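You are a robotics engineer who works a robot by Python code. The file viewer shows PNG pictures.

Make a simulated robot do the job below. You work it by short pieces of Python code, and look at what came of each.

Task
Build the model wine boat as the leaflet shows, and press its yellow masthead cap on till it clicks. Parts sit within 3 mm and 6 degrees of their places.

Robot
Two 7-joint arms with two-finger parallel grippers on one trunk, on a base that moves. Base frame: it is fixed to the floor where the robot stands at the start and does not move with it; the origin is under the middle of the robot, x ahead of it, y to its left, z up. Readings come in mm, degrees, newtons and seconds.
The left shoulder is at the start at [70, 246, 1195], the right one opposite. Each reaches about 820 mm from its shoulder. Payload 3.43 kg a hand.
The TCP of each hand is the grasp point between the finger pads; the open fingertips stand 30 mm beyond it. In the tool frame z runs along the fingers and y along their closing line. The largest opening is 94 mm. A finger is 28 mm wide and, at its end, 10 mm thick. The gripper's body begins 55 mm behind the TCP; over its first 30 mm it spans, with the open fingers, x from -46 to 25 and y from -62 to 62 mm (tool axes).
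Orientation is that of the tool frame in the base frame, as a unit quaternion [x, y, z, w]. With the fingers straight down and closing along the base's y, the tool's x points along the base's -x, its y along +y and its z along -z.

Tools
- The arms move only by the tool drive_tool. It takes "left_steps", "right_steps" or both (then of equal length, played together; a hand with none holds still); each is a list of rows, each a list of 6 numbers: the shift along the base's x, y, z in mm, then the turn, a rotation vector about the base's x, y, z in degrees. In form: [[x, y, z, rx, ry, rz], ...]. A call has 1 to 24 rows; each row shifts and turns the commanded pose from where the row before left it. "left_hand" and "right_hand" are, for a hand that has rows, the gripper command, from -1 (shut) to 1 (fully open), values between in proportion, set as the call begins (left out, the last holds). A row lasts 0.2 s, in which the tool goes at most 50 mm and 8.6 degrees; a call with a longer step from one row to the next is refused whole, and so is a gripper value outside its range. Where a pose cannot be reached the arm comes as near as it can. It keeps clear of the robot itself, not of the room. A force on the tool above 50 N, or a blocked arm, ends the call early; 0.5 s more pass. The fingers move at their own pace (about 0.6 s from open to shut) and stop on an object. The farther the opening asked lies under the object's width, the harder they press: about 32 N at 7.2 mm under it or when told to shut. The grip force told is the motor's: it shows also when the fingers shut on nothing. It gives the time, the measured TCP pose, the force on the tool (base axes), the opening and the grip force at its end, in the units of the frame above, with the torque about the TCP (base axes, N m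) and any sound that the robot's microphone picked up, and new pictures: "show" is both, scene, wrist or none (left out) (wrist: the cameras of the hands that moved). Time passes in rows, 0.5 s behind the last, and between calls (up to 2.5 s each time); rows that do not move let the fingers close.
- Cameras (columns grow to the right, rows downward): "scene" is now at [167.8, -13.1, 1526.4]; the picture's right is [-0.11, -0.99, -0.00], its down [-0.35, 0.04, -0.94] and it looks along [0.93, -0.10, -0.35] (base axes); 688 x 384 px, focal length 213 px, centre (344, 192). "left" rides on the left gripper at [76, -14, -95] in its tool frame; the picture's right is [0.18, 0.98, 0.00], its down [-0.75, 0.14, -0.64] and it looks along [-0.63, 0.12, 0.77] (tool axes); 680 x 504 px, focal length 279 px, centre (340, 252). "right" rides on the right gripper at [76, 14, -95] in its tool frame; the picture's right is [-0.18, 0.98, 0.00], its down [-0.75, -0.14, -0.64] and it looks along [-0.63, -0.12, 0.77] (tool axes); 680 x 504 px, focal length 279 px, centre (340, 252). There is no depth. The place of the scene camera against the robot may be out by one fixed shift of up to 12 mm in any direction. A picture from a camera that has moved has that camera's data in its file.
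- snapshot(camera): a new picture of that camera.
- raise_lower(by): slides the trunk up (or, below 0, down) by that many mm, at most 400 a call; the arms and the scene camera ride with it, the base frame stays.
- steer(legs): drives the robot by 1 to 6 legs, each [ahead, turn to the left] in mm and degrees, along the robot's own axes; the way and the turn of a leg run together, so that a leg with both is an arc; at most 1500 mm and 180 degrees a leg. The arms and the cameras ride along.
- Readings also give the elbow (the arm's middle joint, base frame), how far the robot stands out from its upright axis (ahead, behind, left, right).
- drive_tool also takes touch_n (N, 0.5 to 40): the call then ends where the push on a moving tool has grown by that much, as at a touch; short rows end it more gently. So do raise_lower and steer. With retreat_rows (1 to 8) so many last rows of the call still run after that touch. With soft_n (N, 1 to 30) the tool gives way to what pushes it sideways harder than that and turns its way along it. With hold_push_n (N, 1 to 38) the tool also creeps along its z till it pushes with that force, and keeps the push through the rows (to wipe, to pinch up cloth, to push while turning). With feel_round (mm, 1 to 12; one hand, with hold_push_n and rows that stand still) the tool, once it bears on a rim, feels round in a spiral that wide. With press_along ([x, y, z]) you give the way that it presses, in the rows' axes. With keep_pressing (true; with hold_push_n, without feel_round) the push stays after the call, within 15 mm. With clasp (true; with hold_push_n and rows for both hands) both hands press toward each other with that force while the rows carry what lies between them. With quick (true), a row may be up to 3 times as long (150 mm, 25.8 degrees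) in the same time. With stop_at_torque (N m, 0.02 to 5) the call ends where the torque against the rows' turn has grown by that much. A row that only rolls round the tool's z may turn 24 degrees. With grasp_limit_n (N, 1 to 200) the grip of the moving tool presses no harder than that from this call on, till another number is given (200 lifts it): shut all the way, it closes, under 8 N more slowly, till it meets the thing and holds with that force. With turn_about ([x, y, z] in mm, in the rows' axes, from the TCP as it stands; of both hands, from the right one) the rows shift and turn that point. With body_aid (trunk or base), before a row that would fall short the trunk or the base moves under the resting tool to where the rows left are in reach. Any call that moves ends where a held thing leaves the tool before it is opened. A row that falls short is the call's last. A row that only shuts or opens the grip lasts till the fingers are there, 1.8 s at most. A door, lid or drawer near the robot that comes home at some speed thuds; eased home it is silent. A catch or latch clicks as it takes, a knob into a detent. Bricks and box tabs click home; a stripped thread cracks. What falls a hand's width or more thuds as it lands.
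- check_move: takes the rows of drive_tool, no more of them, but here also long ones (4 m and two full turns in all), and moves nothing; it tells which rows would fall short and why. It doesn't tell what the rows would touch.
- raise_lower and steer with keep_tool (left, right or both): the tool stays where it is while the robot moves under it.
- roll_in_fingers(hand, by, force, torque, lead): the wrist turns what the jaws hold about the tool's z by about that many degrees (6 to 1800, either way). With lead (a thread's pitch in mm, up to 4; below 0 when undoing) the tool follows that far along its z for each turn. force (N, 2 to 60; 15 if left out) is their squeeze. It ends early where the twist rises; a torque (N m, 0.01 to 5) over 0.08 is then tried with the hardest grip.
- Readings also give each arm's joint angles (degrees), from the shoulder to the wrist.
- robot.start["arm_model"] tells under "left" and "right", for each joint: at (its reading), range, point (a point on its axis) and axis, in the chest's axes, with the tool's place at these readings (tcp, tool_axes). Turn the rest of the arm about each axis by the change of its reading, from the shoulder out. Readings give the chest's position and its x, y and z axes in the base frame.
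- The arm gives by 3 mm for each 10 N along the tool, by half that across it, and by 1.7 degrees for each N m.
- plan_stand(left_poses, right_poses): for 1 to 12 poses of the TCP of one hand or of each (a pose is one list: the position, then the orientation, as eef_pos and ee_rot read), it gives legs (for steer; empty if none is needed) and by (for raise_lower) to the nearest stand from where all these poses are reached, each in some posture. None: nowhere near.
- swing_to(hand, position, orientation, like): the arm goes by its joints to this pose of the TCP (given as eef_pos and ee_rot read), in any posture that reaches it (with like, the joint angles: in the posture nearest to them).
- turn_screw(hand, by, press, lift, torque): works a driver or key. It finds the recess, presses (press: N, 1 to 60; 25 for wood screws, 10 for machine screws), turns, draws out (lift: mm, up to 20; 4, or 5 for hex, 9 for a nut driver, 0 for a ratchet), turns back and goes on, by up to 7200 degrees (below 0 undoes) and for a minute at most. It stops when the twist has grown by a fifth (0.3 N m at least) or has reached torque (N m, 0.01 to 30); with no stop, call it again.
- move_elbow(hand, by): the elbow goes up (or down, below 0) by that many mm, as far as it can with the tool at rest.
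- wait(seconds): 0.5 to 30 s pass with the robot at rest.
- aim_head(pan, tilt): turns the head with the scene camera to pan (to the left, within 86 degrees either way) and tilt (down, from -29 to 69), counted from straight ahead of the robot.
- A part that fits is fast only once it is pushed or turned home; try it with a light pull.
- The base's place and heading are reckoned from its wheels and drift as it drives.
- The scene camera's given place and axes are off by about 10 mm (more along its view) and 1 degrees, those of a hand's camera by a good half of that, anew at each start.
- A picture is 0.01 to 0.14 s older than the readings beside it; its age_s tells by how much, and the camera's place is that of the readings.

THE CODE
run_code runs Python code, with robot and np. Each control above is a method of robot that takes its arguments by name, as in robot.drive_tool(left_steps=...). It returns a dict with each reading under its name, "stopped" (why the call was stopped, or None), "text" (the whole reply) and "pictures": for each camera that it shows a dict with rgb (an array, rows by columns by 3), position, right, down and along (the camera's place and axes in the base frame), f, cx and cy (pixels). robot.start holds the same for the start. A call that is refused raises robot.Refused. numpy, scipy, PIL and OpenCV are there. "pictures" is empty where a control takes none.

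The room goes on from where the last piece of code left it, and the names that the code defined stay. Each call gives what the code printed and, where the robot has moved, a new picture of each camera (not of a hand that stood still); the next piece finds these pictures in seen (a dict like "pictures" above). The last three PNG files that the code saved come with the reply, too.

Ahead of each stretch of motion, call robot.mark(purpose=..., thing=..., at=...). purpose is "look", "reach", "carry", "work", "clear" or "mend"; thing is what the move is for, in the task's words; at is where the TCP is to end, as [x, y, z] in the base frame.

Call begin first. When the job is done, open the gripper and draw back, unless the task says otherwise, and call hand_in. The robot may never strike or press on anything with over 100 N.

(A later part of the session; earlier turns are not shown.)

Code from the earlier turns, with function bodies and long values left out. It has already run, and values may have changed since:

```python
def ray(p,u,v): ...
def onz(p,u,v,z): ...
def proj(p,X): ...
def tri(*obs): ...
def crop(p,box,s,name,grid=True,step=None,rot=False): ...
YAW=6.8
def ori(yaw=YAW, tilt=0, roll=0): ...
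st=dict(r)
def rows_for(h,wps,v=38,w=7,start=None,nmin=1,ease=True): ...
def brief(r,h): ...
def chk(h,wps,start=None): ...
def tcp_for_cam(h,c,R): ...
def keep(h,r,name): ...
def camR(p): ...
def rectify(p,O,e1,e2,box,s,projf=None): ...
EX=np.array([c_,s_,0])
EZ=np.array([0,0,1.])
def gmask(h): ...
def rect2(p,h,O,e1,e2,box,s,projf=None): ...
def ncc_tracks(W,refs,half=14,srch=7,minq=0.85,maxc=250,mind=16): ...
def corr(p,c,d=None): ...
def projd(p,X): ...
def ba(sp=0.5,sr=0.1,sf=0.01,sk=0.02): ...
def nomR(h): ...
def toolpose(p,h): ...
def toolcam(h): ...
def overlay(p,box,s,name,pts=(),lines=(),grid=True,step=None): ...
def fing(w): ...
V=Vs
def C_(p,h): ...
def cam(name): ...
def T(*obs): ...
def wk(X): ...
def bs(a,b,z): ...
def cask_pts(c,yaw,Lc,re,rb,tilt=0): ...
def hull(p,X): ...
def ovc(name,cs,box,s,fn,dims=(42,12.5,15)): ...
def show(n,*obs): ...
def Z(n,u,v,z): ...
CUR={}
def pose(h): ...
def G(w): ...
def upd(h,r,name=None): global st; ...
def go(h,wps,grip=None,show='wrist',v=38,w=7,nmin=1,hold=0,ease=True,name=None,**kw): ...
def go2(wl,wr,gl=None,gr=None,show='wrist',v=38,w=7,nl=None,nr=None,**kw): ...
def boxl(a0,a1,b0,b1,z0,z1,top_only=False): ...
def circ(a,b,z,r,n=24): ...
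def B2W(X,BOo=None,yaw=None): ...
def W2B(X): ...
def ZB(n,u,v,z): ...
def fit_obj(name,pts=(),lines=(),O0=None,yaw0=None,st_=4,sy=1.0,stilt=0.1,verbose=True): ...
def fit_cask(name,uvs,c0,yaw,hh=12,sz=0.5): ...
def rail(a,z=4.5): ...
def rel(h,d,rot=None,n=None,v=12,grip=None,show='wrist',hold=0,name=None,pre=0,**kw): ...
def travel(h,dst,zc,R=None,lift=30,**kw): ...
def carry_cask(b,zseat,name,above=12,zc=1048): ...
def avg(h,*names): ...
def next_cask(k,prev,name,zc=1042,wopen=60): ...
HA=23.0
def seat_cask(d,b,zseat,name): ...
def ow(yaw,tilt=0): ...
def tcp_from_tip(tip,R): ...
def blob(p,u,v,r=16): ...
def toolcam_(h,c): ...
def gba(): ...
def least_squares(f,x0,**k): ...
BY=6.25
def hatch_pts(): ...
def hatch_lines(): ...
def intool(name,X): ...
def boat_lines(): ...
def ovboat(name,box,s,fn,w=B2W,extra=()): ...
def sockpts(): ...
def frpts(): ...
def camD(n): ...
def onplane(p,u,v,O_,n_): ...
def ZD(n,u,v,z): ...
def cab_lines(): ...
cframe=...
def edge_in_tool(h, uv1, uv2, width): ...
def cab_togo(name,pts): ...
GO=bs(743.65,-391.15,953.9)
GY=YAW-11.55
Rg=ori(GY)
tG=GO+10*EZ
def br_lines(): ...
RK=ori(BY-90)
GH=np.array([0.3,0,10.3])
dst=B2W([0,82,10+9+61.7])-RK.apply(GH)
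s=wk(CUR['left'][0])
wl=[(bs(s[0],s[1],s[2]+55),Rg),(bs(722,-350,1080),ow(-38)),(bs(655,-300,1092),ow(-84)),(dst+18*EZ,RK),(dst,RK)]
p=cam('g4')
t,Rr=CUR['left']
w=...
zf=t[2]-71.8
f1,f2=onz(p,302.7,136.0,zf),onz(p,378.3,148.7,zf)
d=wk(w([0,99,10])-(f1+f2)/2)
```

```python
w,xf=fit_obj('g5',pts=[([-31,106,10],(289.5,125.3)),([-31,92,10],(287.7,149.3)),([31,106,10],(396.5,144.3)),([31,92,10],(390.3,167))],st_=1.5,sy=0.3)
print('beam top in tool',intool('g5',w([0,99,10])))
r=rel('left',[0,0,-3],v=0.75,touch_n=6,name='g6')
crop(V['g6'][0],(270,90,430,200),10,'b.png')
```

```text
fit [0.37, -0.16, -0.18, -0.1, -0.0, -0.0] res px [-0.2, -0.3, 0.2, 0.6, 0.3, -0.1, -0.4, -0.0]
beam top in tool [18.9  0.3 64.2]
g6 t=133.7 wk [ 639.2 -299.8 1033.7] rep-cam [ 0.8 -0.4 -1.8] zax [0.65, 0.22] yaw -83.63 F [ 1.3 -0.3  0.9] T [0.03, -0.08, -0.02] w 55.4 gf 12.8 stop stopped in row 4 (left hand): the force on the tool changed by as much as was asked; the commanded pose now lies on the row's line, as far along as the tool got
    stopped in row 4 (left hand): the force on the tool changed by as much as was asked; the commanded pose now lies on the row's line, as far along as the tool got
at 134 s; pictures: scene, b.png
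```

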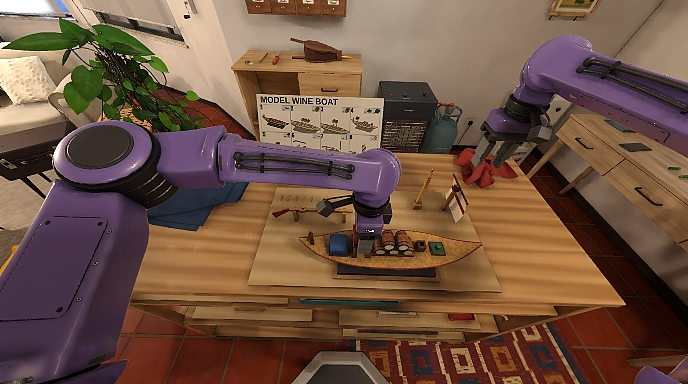

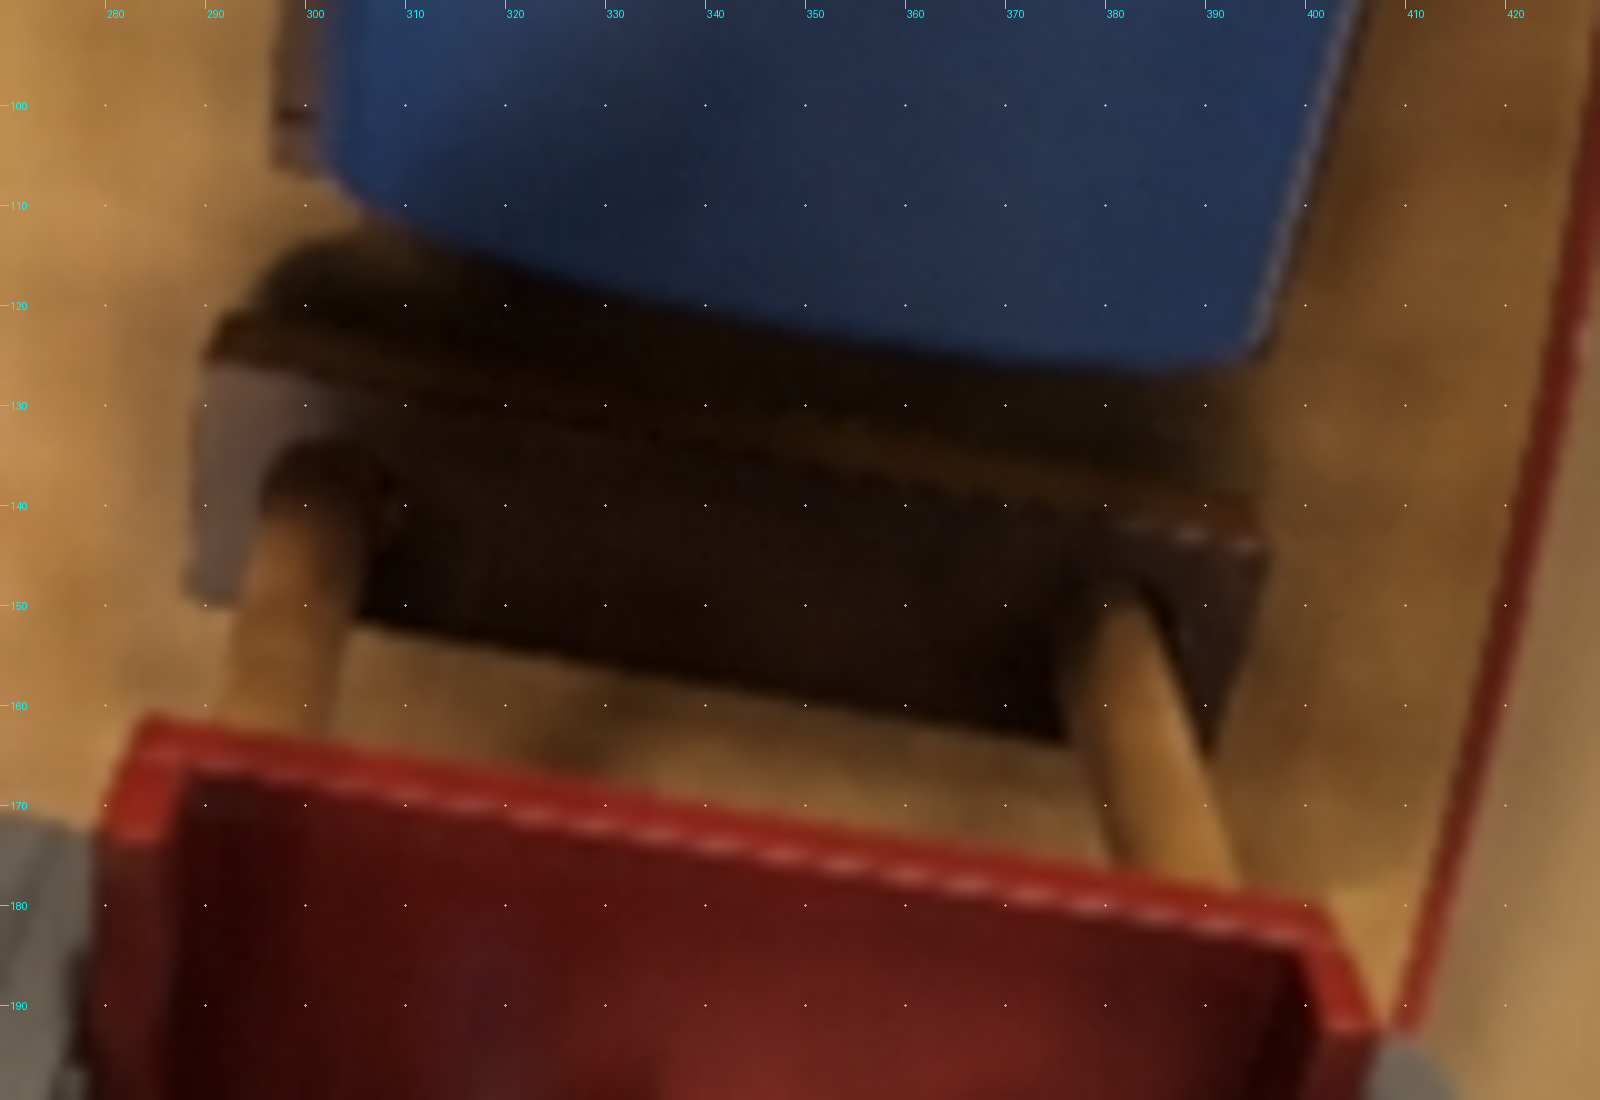

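```python
crop(V['c4'][0],(430,140,600,270),9,'a.png')
crop(V['k3a'][0],(0,0,200,300),5,'b.png')
crop(V['g1'][0],(480,140,680,240),8,'c.png')
```

```text
at 134 s; pictures: a.png, b.png, c.png
```

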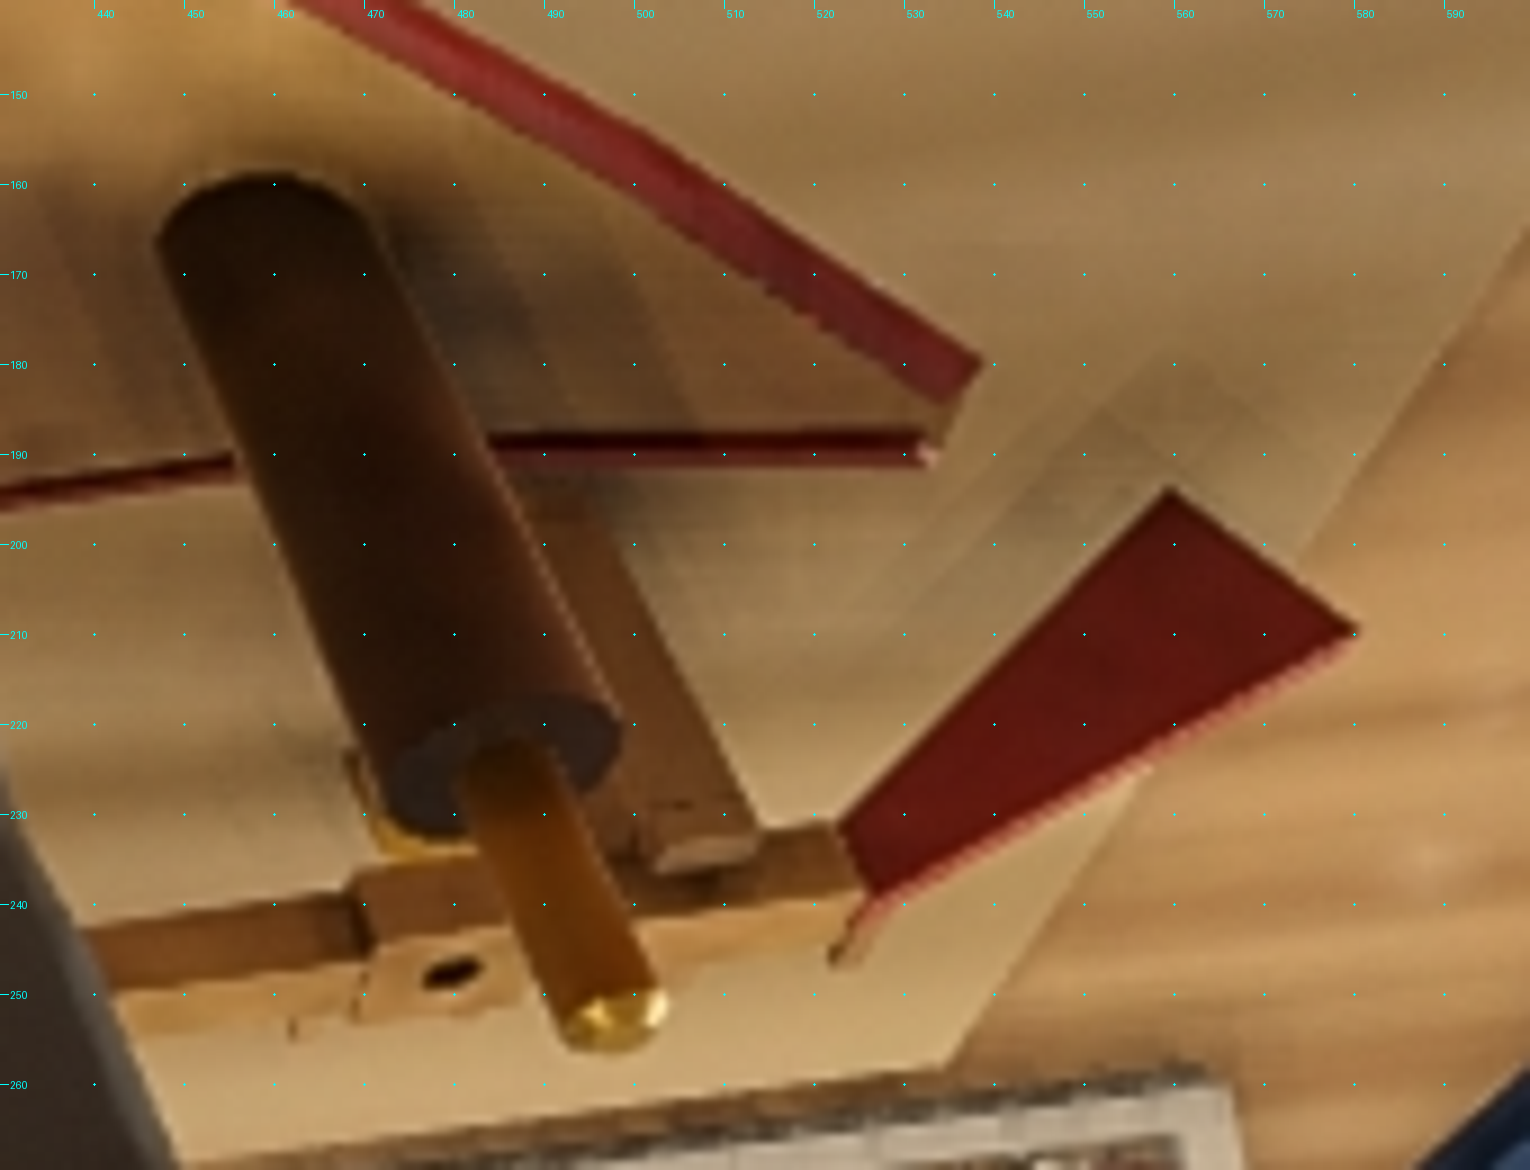

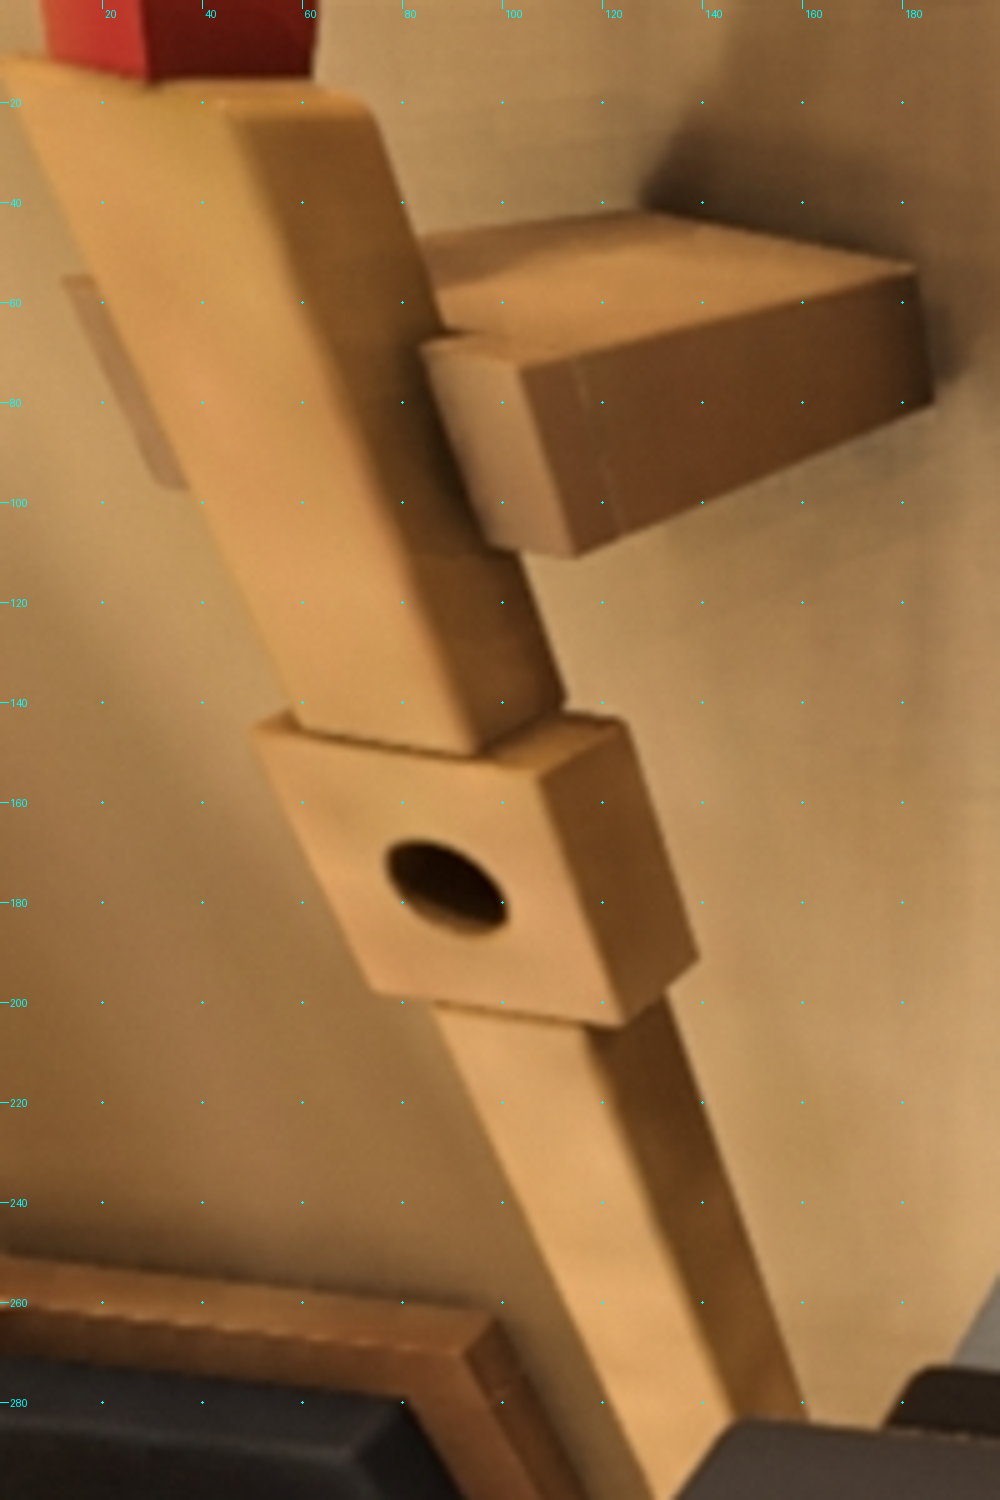

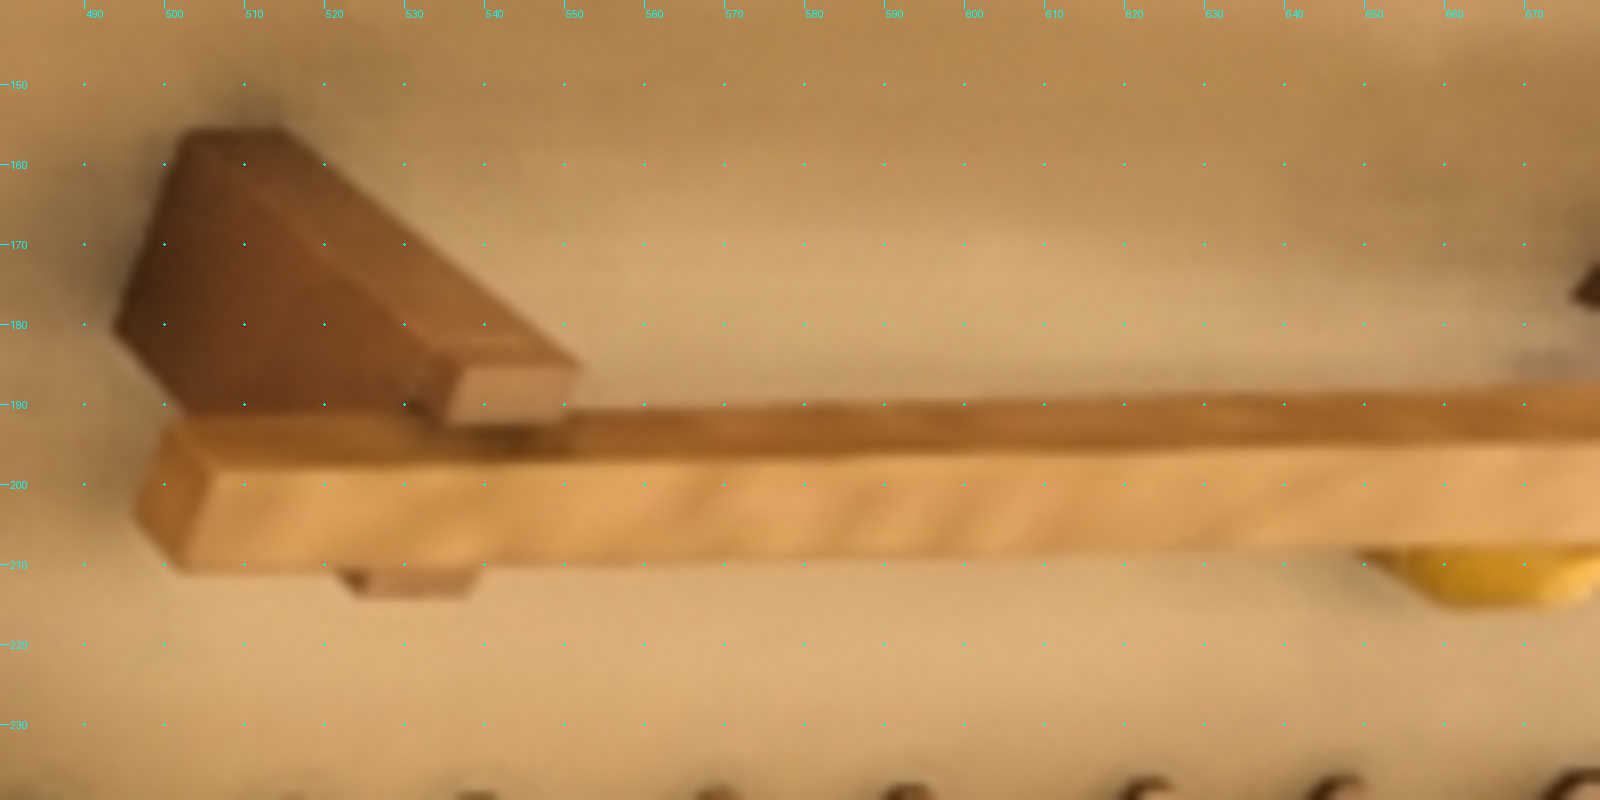

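```python
show('oar end near top',('g1',506.5,198),('L1',266.5,134),('c8',328.5,251.3))
show('oar end far top',('g1',502,211),('L1',265.5,143),('c8',329,256.5),('R1',535,223))
show('oar end near bottom',('g1',500,192),('c8',327.7,245.7))
show('hole',('k3a',89,177),('c4',479.7,247.5),('c8',470.3,234.3),('L1',388.8,162))
pk=camD('k3a')
print('block corners',[wk(onz(pk,*q,948.7)) for q in [(49.5,145.5),(107,154),(124,205),(74,197.5)]],'hole dia',wk(onz(pk,76.5,173,948.7)),wk(onz(pk,101.5,182,948.7)),wk(onz(pk,83,167.5,948.7)),wk(onz(pk,95,187,948.7)))
print('block bottom',wk(onplane(pk,139.5,191,bs(775.8,0,0),EX)))
print('shaft',[wk(onz(pk,*q,948.2)) for q in [(59.5,145),(94,150.5),(86,200.5),(115.5,204.5),(45,21)]],wk(onplane(pk,161,283,bs(772.6,0,0),EX)))
show('post top',('c4',485.3,224.7),('c8',467,202),('L1',393.5,26.3))
X=show('pin top',('c4',497.5,252),('c8',477,224.5),('L1',397,27.7));print(W2B(X))
print('blade',wk(onplane(cam('c4'),559.5,193.5,bs(765,0,0),EX)),wk(onplane(cam('c4'),580.5,209.5,bs(765,0,0),EX)),wk(onplane(cam('c4'),526.5,239,bs(765,0,0),EX)))
print('stands',Z('g1',545,188.5,943),Z('k3a',100,90,943))
print('fork in tool',[intool('g6',onz(cam('g6'),*q,CUR['left'][0][2]-z)) for q,z in (((327,204.5),20),((349.5,208.5),20),((318,204),20),((358.5,209),20),((313.7,236),9),((356,241.3),9))])
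```

```text
oar end near top [ 760.5 -279.6  946. ] [0.7, 1.0, 1.2]
oar end far top [ 770.1 -280.7  946.6] [0.4, 0.3, 0.6, 0.7]
oar end near bottom [ 761.8 -280.   937.4] [0.7, 0.7]
hole [ 766.7 -131.3  947.6] [0.5, 1.0, 0.8, 0.2]
block corners [array([ 760. , -121.8,  948.7]), array([ 775.6, -121.8,  948.7]), array([ 775. , -139.7,  948.7]), array([ 759.6, -139.3,  948.7])] hole dia [ 764.1 -129.8  948.7] [ 770.6 -131.8  948.7] [ 766.8 -127.6  948.7] [ 767.9 -134.1  948.7]
block bottom [ 775.8 -138.8  940.1]
shaft [array([ 762.5, -121.5,  948.2]), array([ 771.8, -121.6,  948.2]), array([ 762.6, -140.2,  948.2]), array([ 771.8, -140.3,  948.2]), array([772.4, -91.2, 948.2])] [ 772.6 -187.   941.1]
post top [ 640.8 -174.9 1014.8] [0.8, 0.6, 0.3]
pin top [ 641.3 -174.7 1030.3] [1.0, 0.9, 0.3]
[  0.2 204.7  70.3]
blade [765.  -41.1 898.4] [765.  -33.7 922. ] [765.  -90.8 945.9]
stands [ 756.5 -255.9  943. ] [ 775.8 -105.4  943. ]
fork in tool [array([ 5.7, -5.5, 20. ]), array([ 5.3,  5.8, 20.1]), array([ 5.3, -9.9, 19.9]), array([ 5.7, 10.3, 20.1]), array([ -6.1, -10. ,   8.9]), array([-6.1, 11. ,  9.1])]
at 134 s; pictures: none, as the robot has not moved
```

```python
robot.mark(purpose="clear",thing="red bridge",at=list(CUR['left'][0]+40*EZ))
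r=go('left',[],grip=G(68),hold=1,name='g7');avg('left','g6','g7')
s=wk(CUR['left'][0])
r=go('left',[(bs(s[0],s[1],s[2]+36),RK)],v=25,ease=False,name='g8')
OO=bs(767.2,-131,947.8);OY=YAW-0.7
Ro=ori(OY-90);tO=B2W([0,-62,17],OO,OY)
robot.mark(purpose="reach",thing="steering oar",at=list(tO))
wl=[(bs(690,-258,1085),RK),(bs(755,-200,1055),Ro),(tO+45*EZ,Ro),(tO+24*EZ,Ro)]
r=go('left',wl,grip=G(34),v=32,hold=1,name='o1')
def oar_lines(): return boxl(-4.65,4.65,-149,-9,0,0,True)+boxl(-4.65,4.65,9,40,0,0,True)+boxl(-7.75,7.75,-9,9,0,0.4,True)+[circ(0,0,0.4,3.35)]
overlay(cam('o1'),(270,0,430,300),5,'a.png',lines=[projd(cam('o1'),B2W(l,OO,OY)) for l in oar_lines()])
ovboat('g8',(250,60,450,290),6,'b.png',extra=[projd(cam('g8'),B2W(l,B2W([0,82,63.7]),BY-90)) for l in br_lines()[:2]])
```

```text
g7 t=134.3 wk [ 639.2 -300.3 1033.6] rep-cam [ 1.5 -0.5 -1. ] zax [0.69, 0.13] yaw -83.68 F [ 0.3 -0.4  0.2] T [0.02, -0.02, -0.01] w 67.3 gf 0.0 stop None
avg [ 639.8 -299.7 1032.9]
g8 t=135.3 wk [ 640.9 -300.9 1068.8] rep-cam [-1.5  0.5 -0.5] zax [-0.36, -0.08] yaw -83.59 F [-0.5  0.4  0.5] T [0.02, -0.03, 0.0] w 67.3 gf 0.1 stop None
o1 t=137.8 wk [ 765.2 -193.   988.4] rep-cam [ 1.4  1.2 -0.2] zax [0.14, -0.07] yaw -83.9 F [ 0.  -0.8 -0.1] T [-0.02, 0.03, -0.01] w 34.0 gf 0.1 stop None
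at 138 s; pictures: scene, left, a.png, b.png
```

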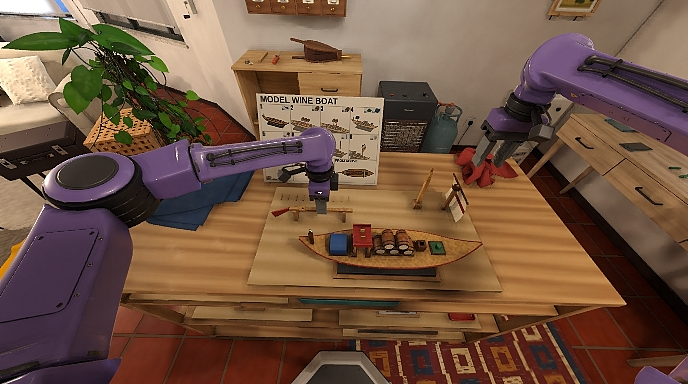

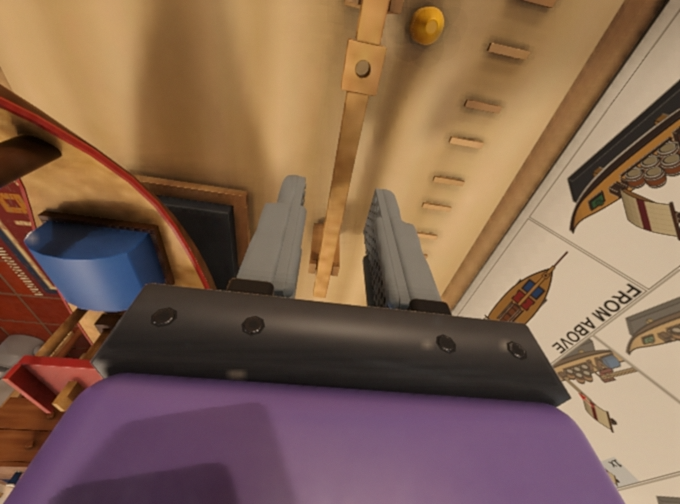

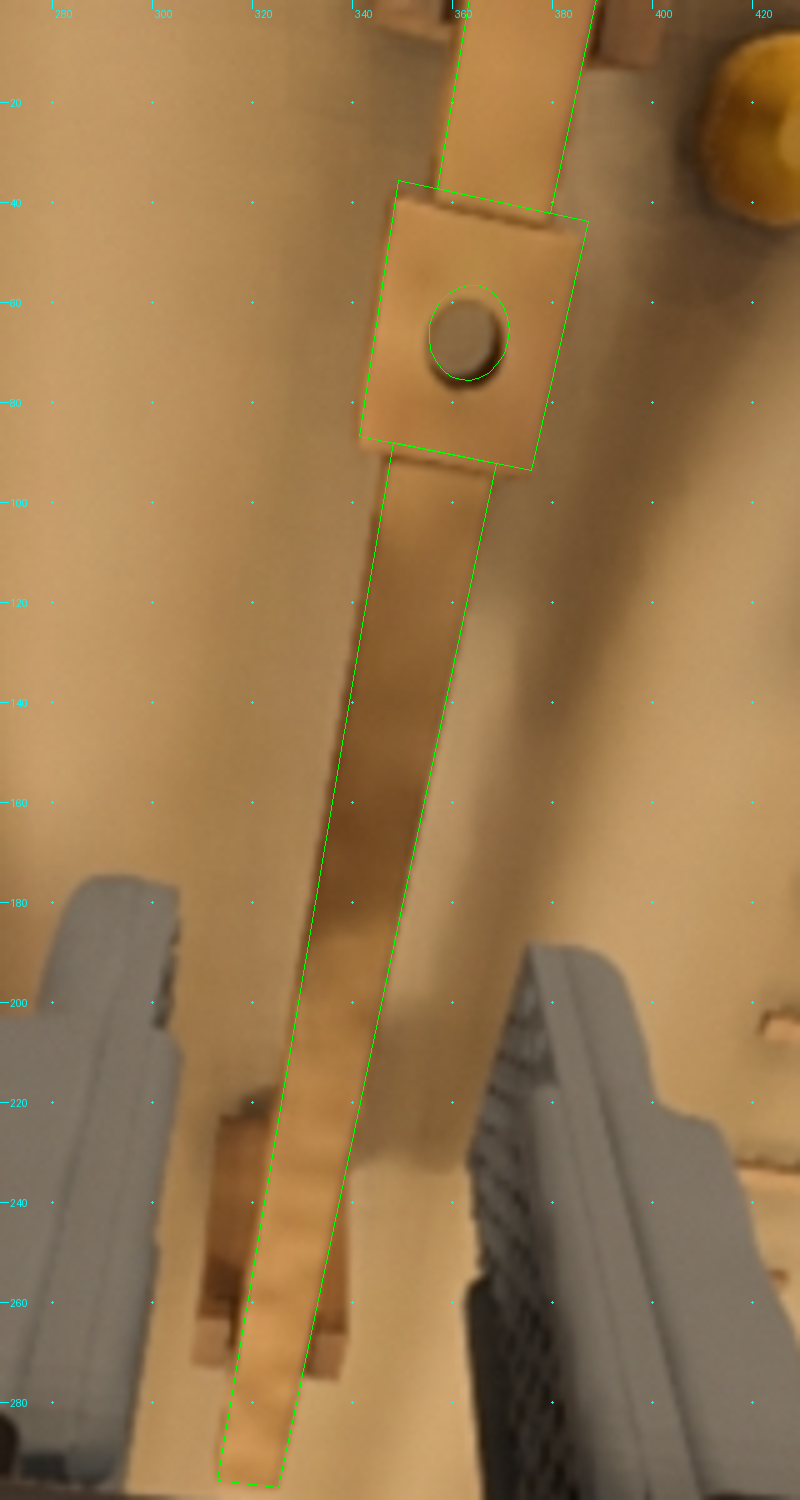

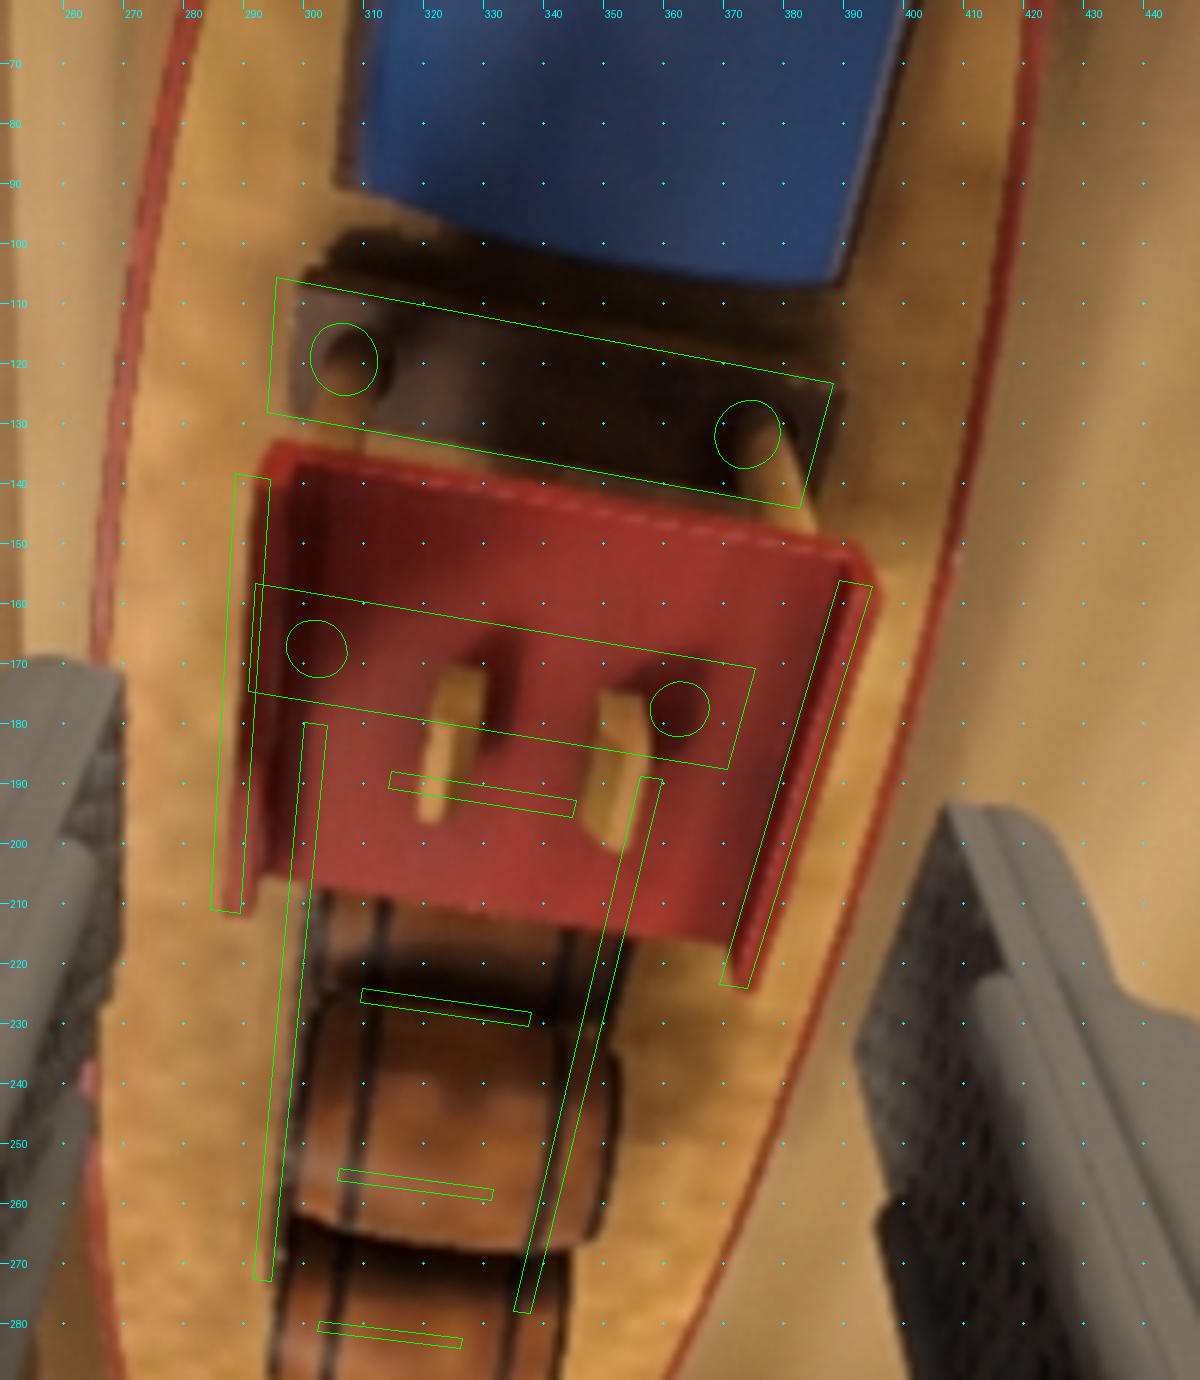

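```python
r=rel('left',[0.9,-0.3,-23.5],v=9,hold=1,name='o2')
wo,xf=(lambda X:B2W(X,OO,OY)),None
overlay(cam('o2'),(270,0,430,300),5,'a.png',lines=[projd(cam('o2'),B2W(l,OO,OY)) for l in oar_lines()])
```

```text
o2 t=138.8 wk [ 766.2 -193.7  965.6] rep-cam [ 2.1 -0.3 -0.5] zax [0.09, -0.08] yaw -83.86 F [-1.3  0.5  0.2] T [0.01, 0.03, -0.01] w 34.0 gf 0.0 stop None
at 139 s; pictures: scene, left, a.png
```

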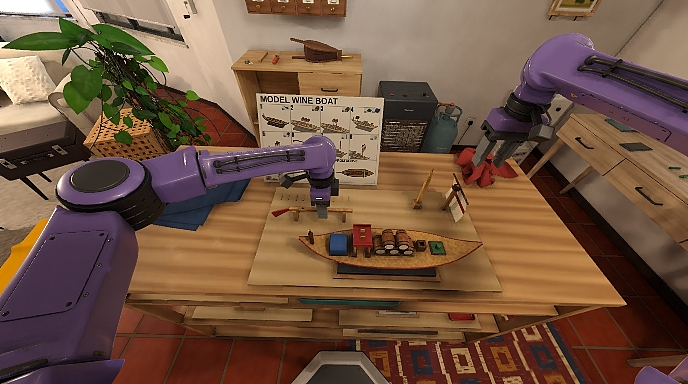

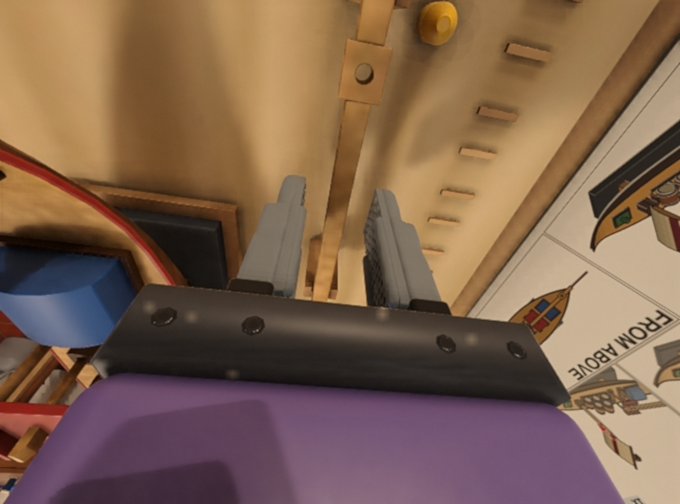

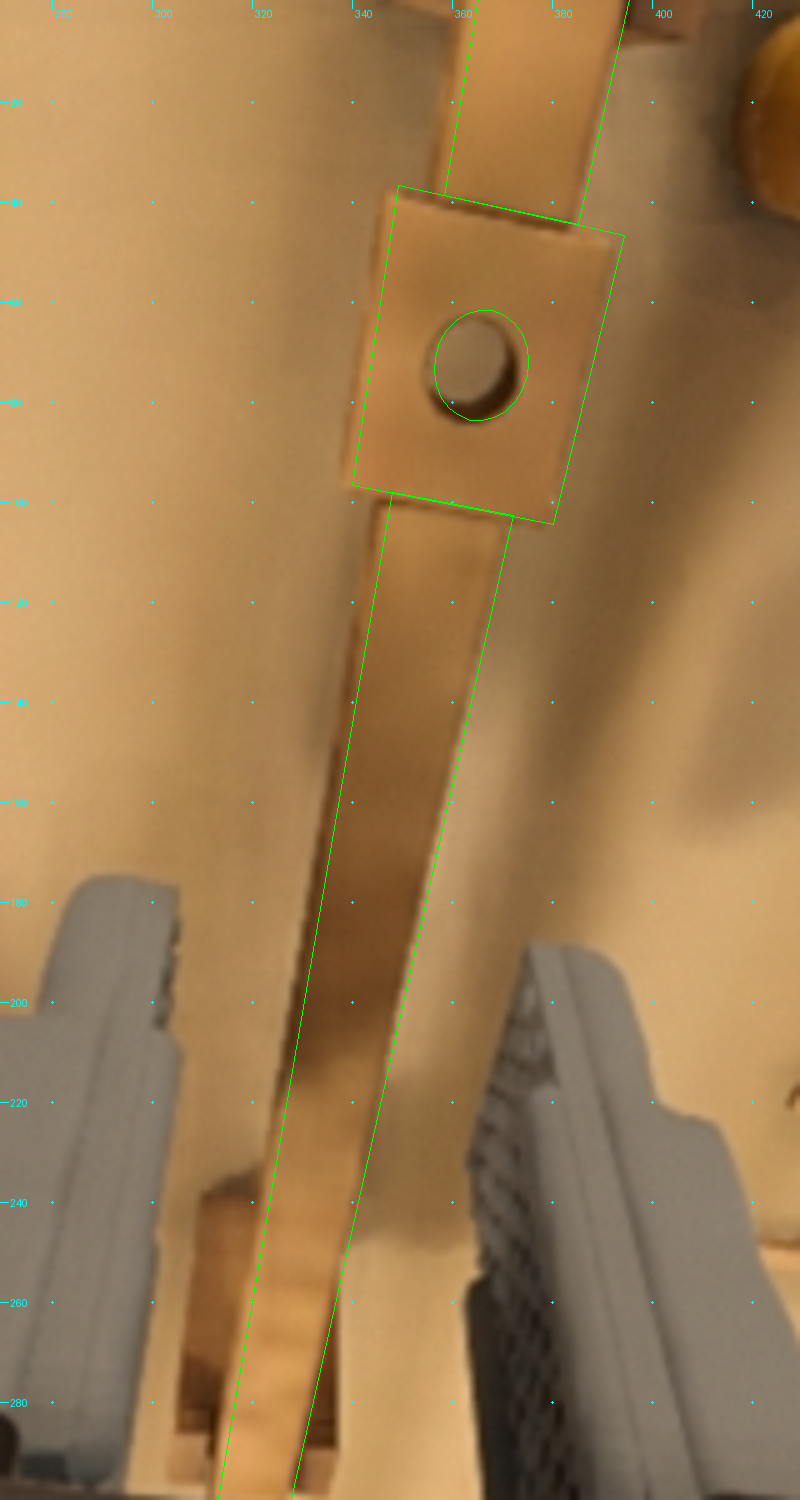

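```python
r=go('left',[],grip=-1,hold=1,grasp_limit_n=20,name='o3');avg('left','o2','o3')
OH=np.array([62.4,0,17.5])
PIN=np.array([0.2,204.7,70.3])
dst=B2W(PIN+[0,0,5+8.5])-RK.apply(OH)
s=wk(CUR['left'][0])
wl=[(bs(s[0],s[1],s[2]+60),Ro),(bs(735,-204,1074),RK),(bs(660,-232,1082),RK),(dst+8*EZ,RK),(dst,RK)]
if 7<st['left_gripper_width']<11 and st['left_finger_force']>5:
    robot.mark(purpose="carry",thing="steering oar",at=list(dst-20*EZ))
    r=go('left',wl,v=28,hold=1,name='o4')
    t,Rr=CUR['left'];p=cam('o4')
    overlay(p,(270,0,450,300),5.5,'a.png',lines=[projd(p,B2W(l,t+Rr.apply(OH),BY)) for l in oar_lines()]+[projd(p,B2W(l)) for l in [circ(0.2,204.7,70.3,2.65),circ(0.2,204.7,54.5,6)]+cframe()])
    crop(V['o4'][0],(325,25,410,115),12,'b.png')
```

```text
o3 t=140.0 wk [ 766.  -192.9  965.5] rep-cam [ 1.7 -1.1 -0.8] zax [0.18, 0.12] yaw -83.8 F [-0.3  0.  -0.7] T [0.02, -0.02, -0.03] w 9.0 gf 17.5 stop None
avg [ 767.  -193.   965.2]
o4 t=142.7 wk [ 639.9 -235.7 1062. ] rep-cam [-0.2 -2.2 -1. ] zax [-0.25, 0.08] yaw -83.82 F [ 0.1 -0.6 -0.1] T [-0.02, 0.0, 0.01] w 8.9 gf 22.4 stop None
at 143 s; pictures: scene, left, a.png, b.png
```

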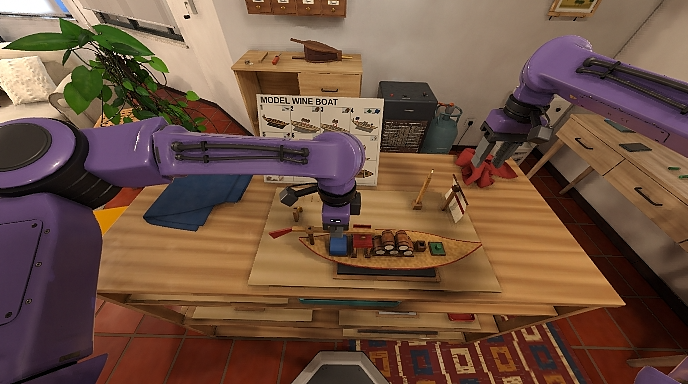

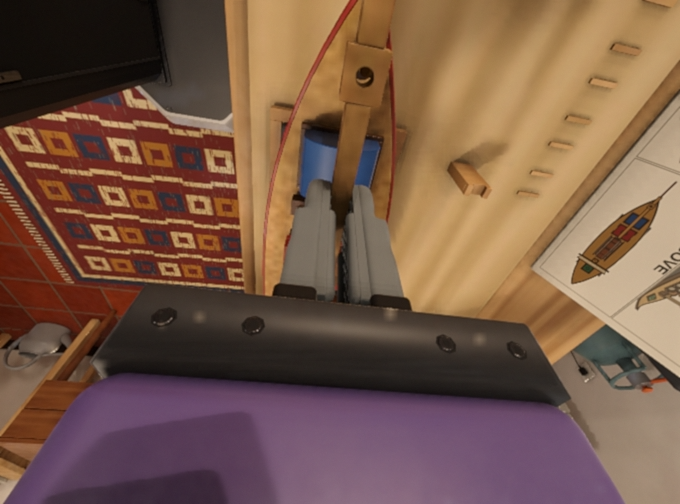

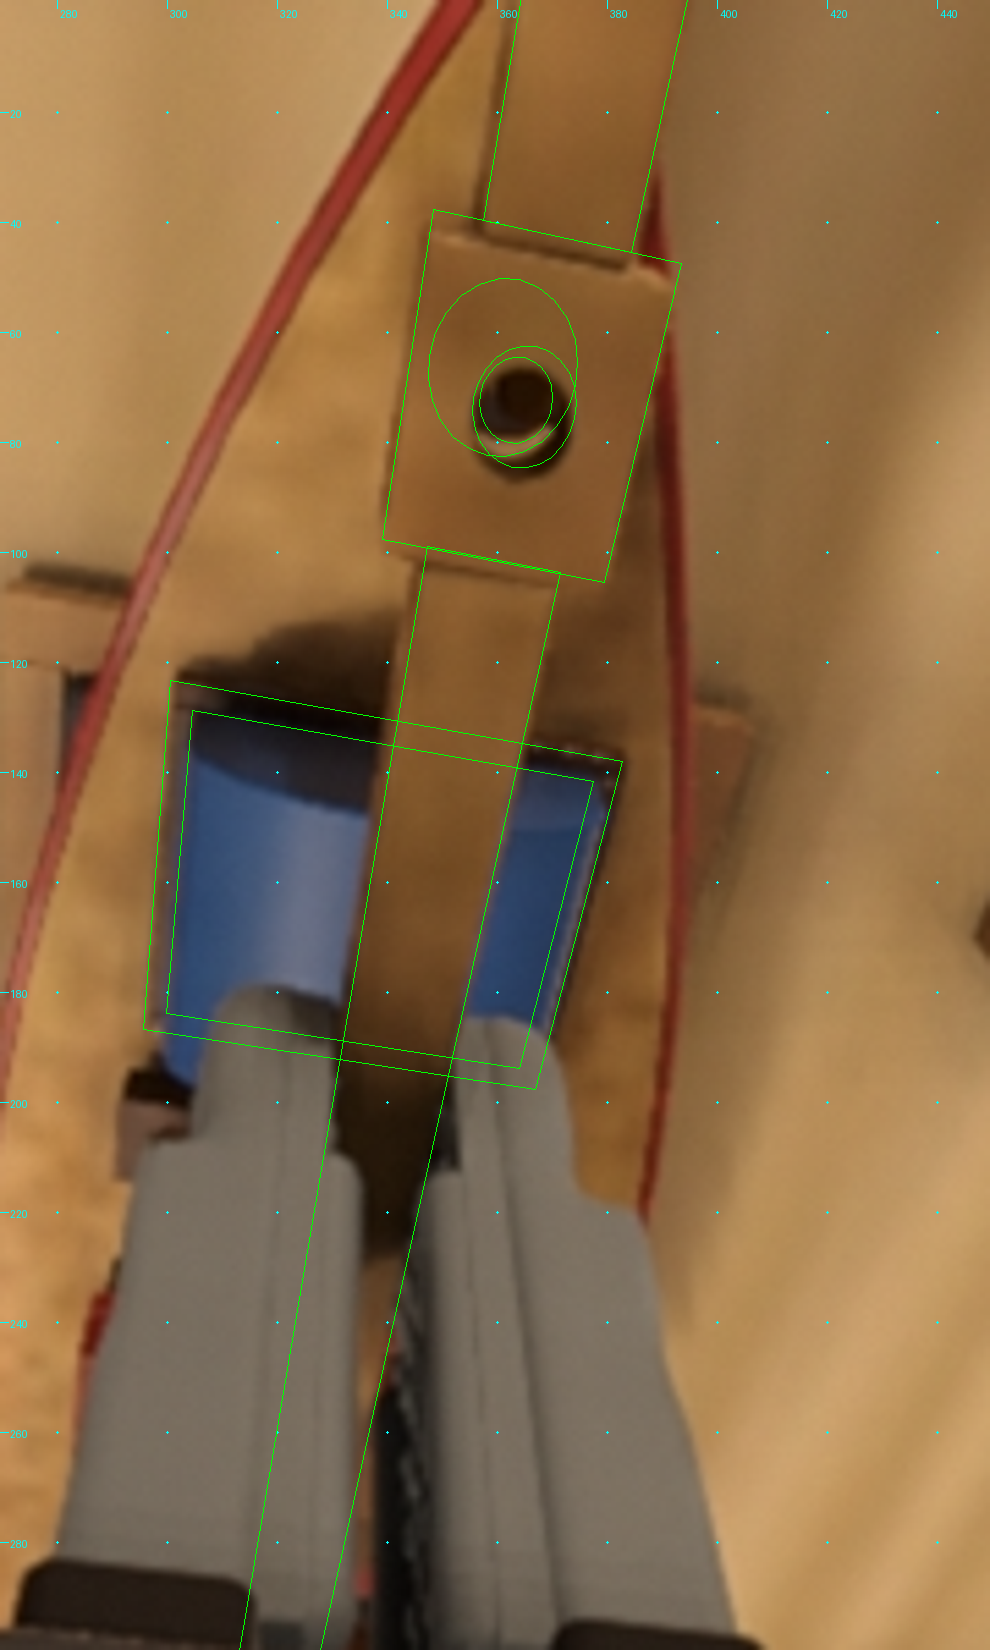

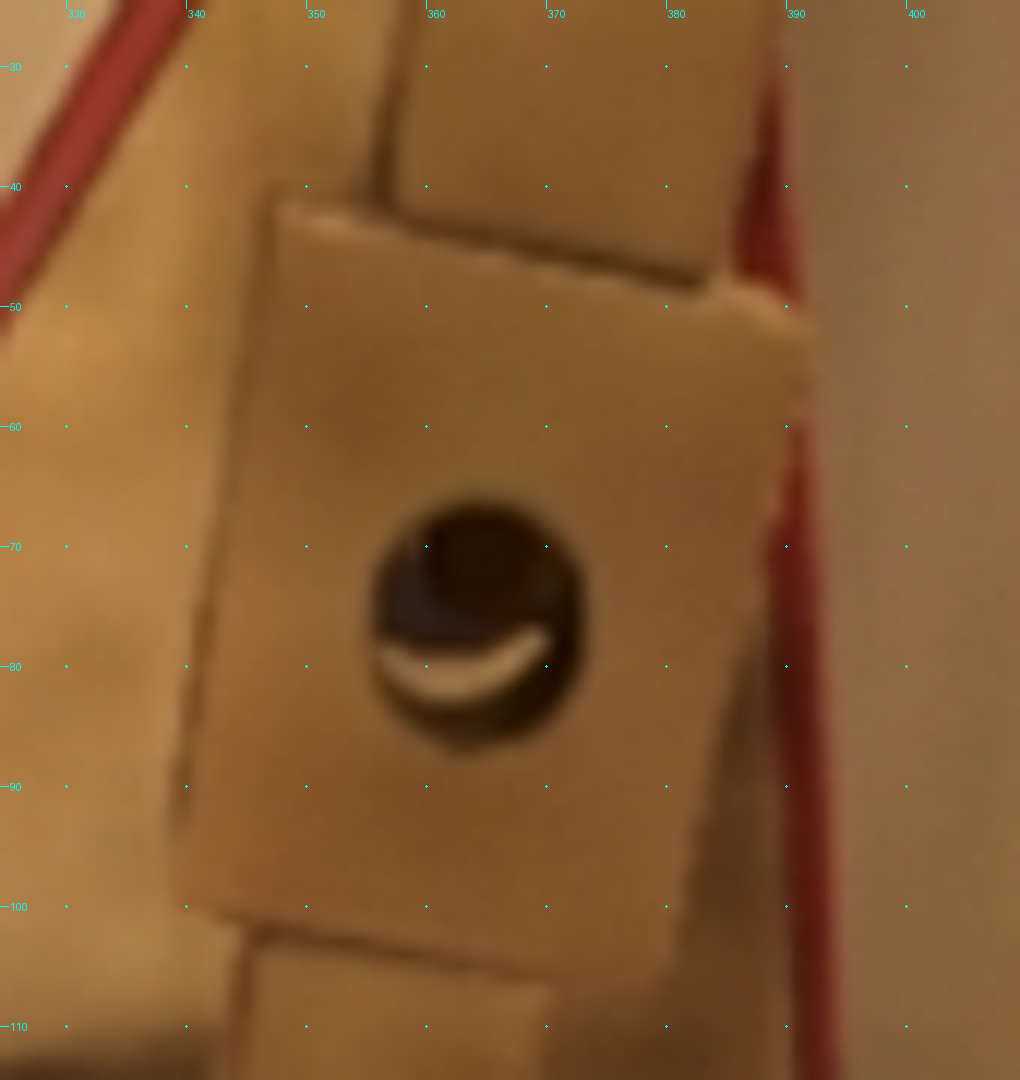

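```python
t,Rr=CUR['left'];p=cam('o4')
hole=onz(p,364.3,76.5,t[2]-17.1);hb=onz(p,362.5,73.7,t[2]-26);pin=onz(p,365.3,69,1030.5);post=onz(p,363.3,63.2,1014.7)
print(wk(hole),wk(hb),wk(pin),wk(post))
d=wk((pin+post)/2-(hole+hb)/2);print(d)
r=rel('left',[d[0]-0.25,d[1],-2.0],rot=[0,0,-0.25],n=2,hold=1,name='o5')
crop(V['o5'][0],(325,25,410,115),12,'b.png')
```

```text
[ 640.5 -174.1 1044.9] [ 640.5 -174.5 1036. ] [ 641.8 -173.4 1030.5] [ 642.  -173.2 1014.7]
[  1.4   1.  -17.9]
o5 t=144.0 wk [ 640.4 -236.1 1060.3] rep-cam [ 0.1  0.4 -1.6] zax [-0.32, 0.05] yaw -83.86 F [-0.5 -1.1  0.6] T [-0.01, -0.03, 0.0] w 8.9 gf 21.3 stop None
at 144 s; pictures: scene, b.png
```

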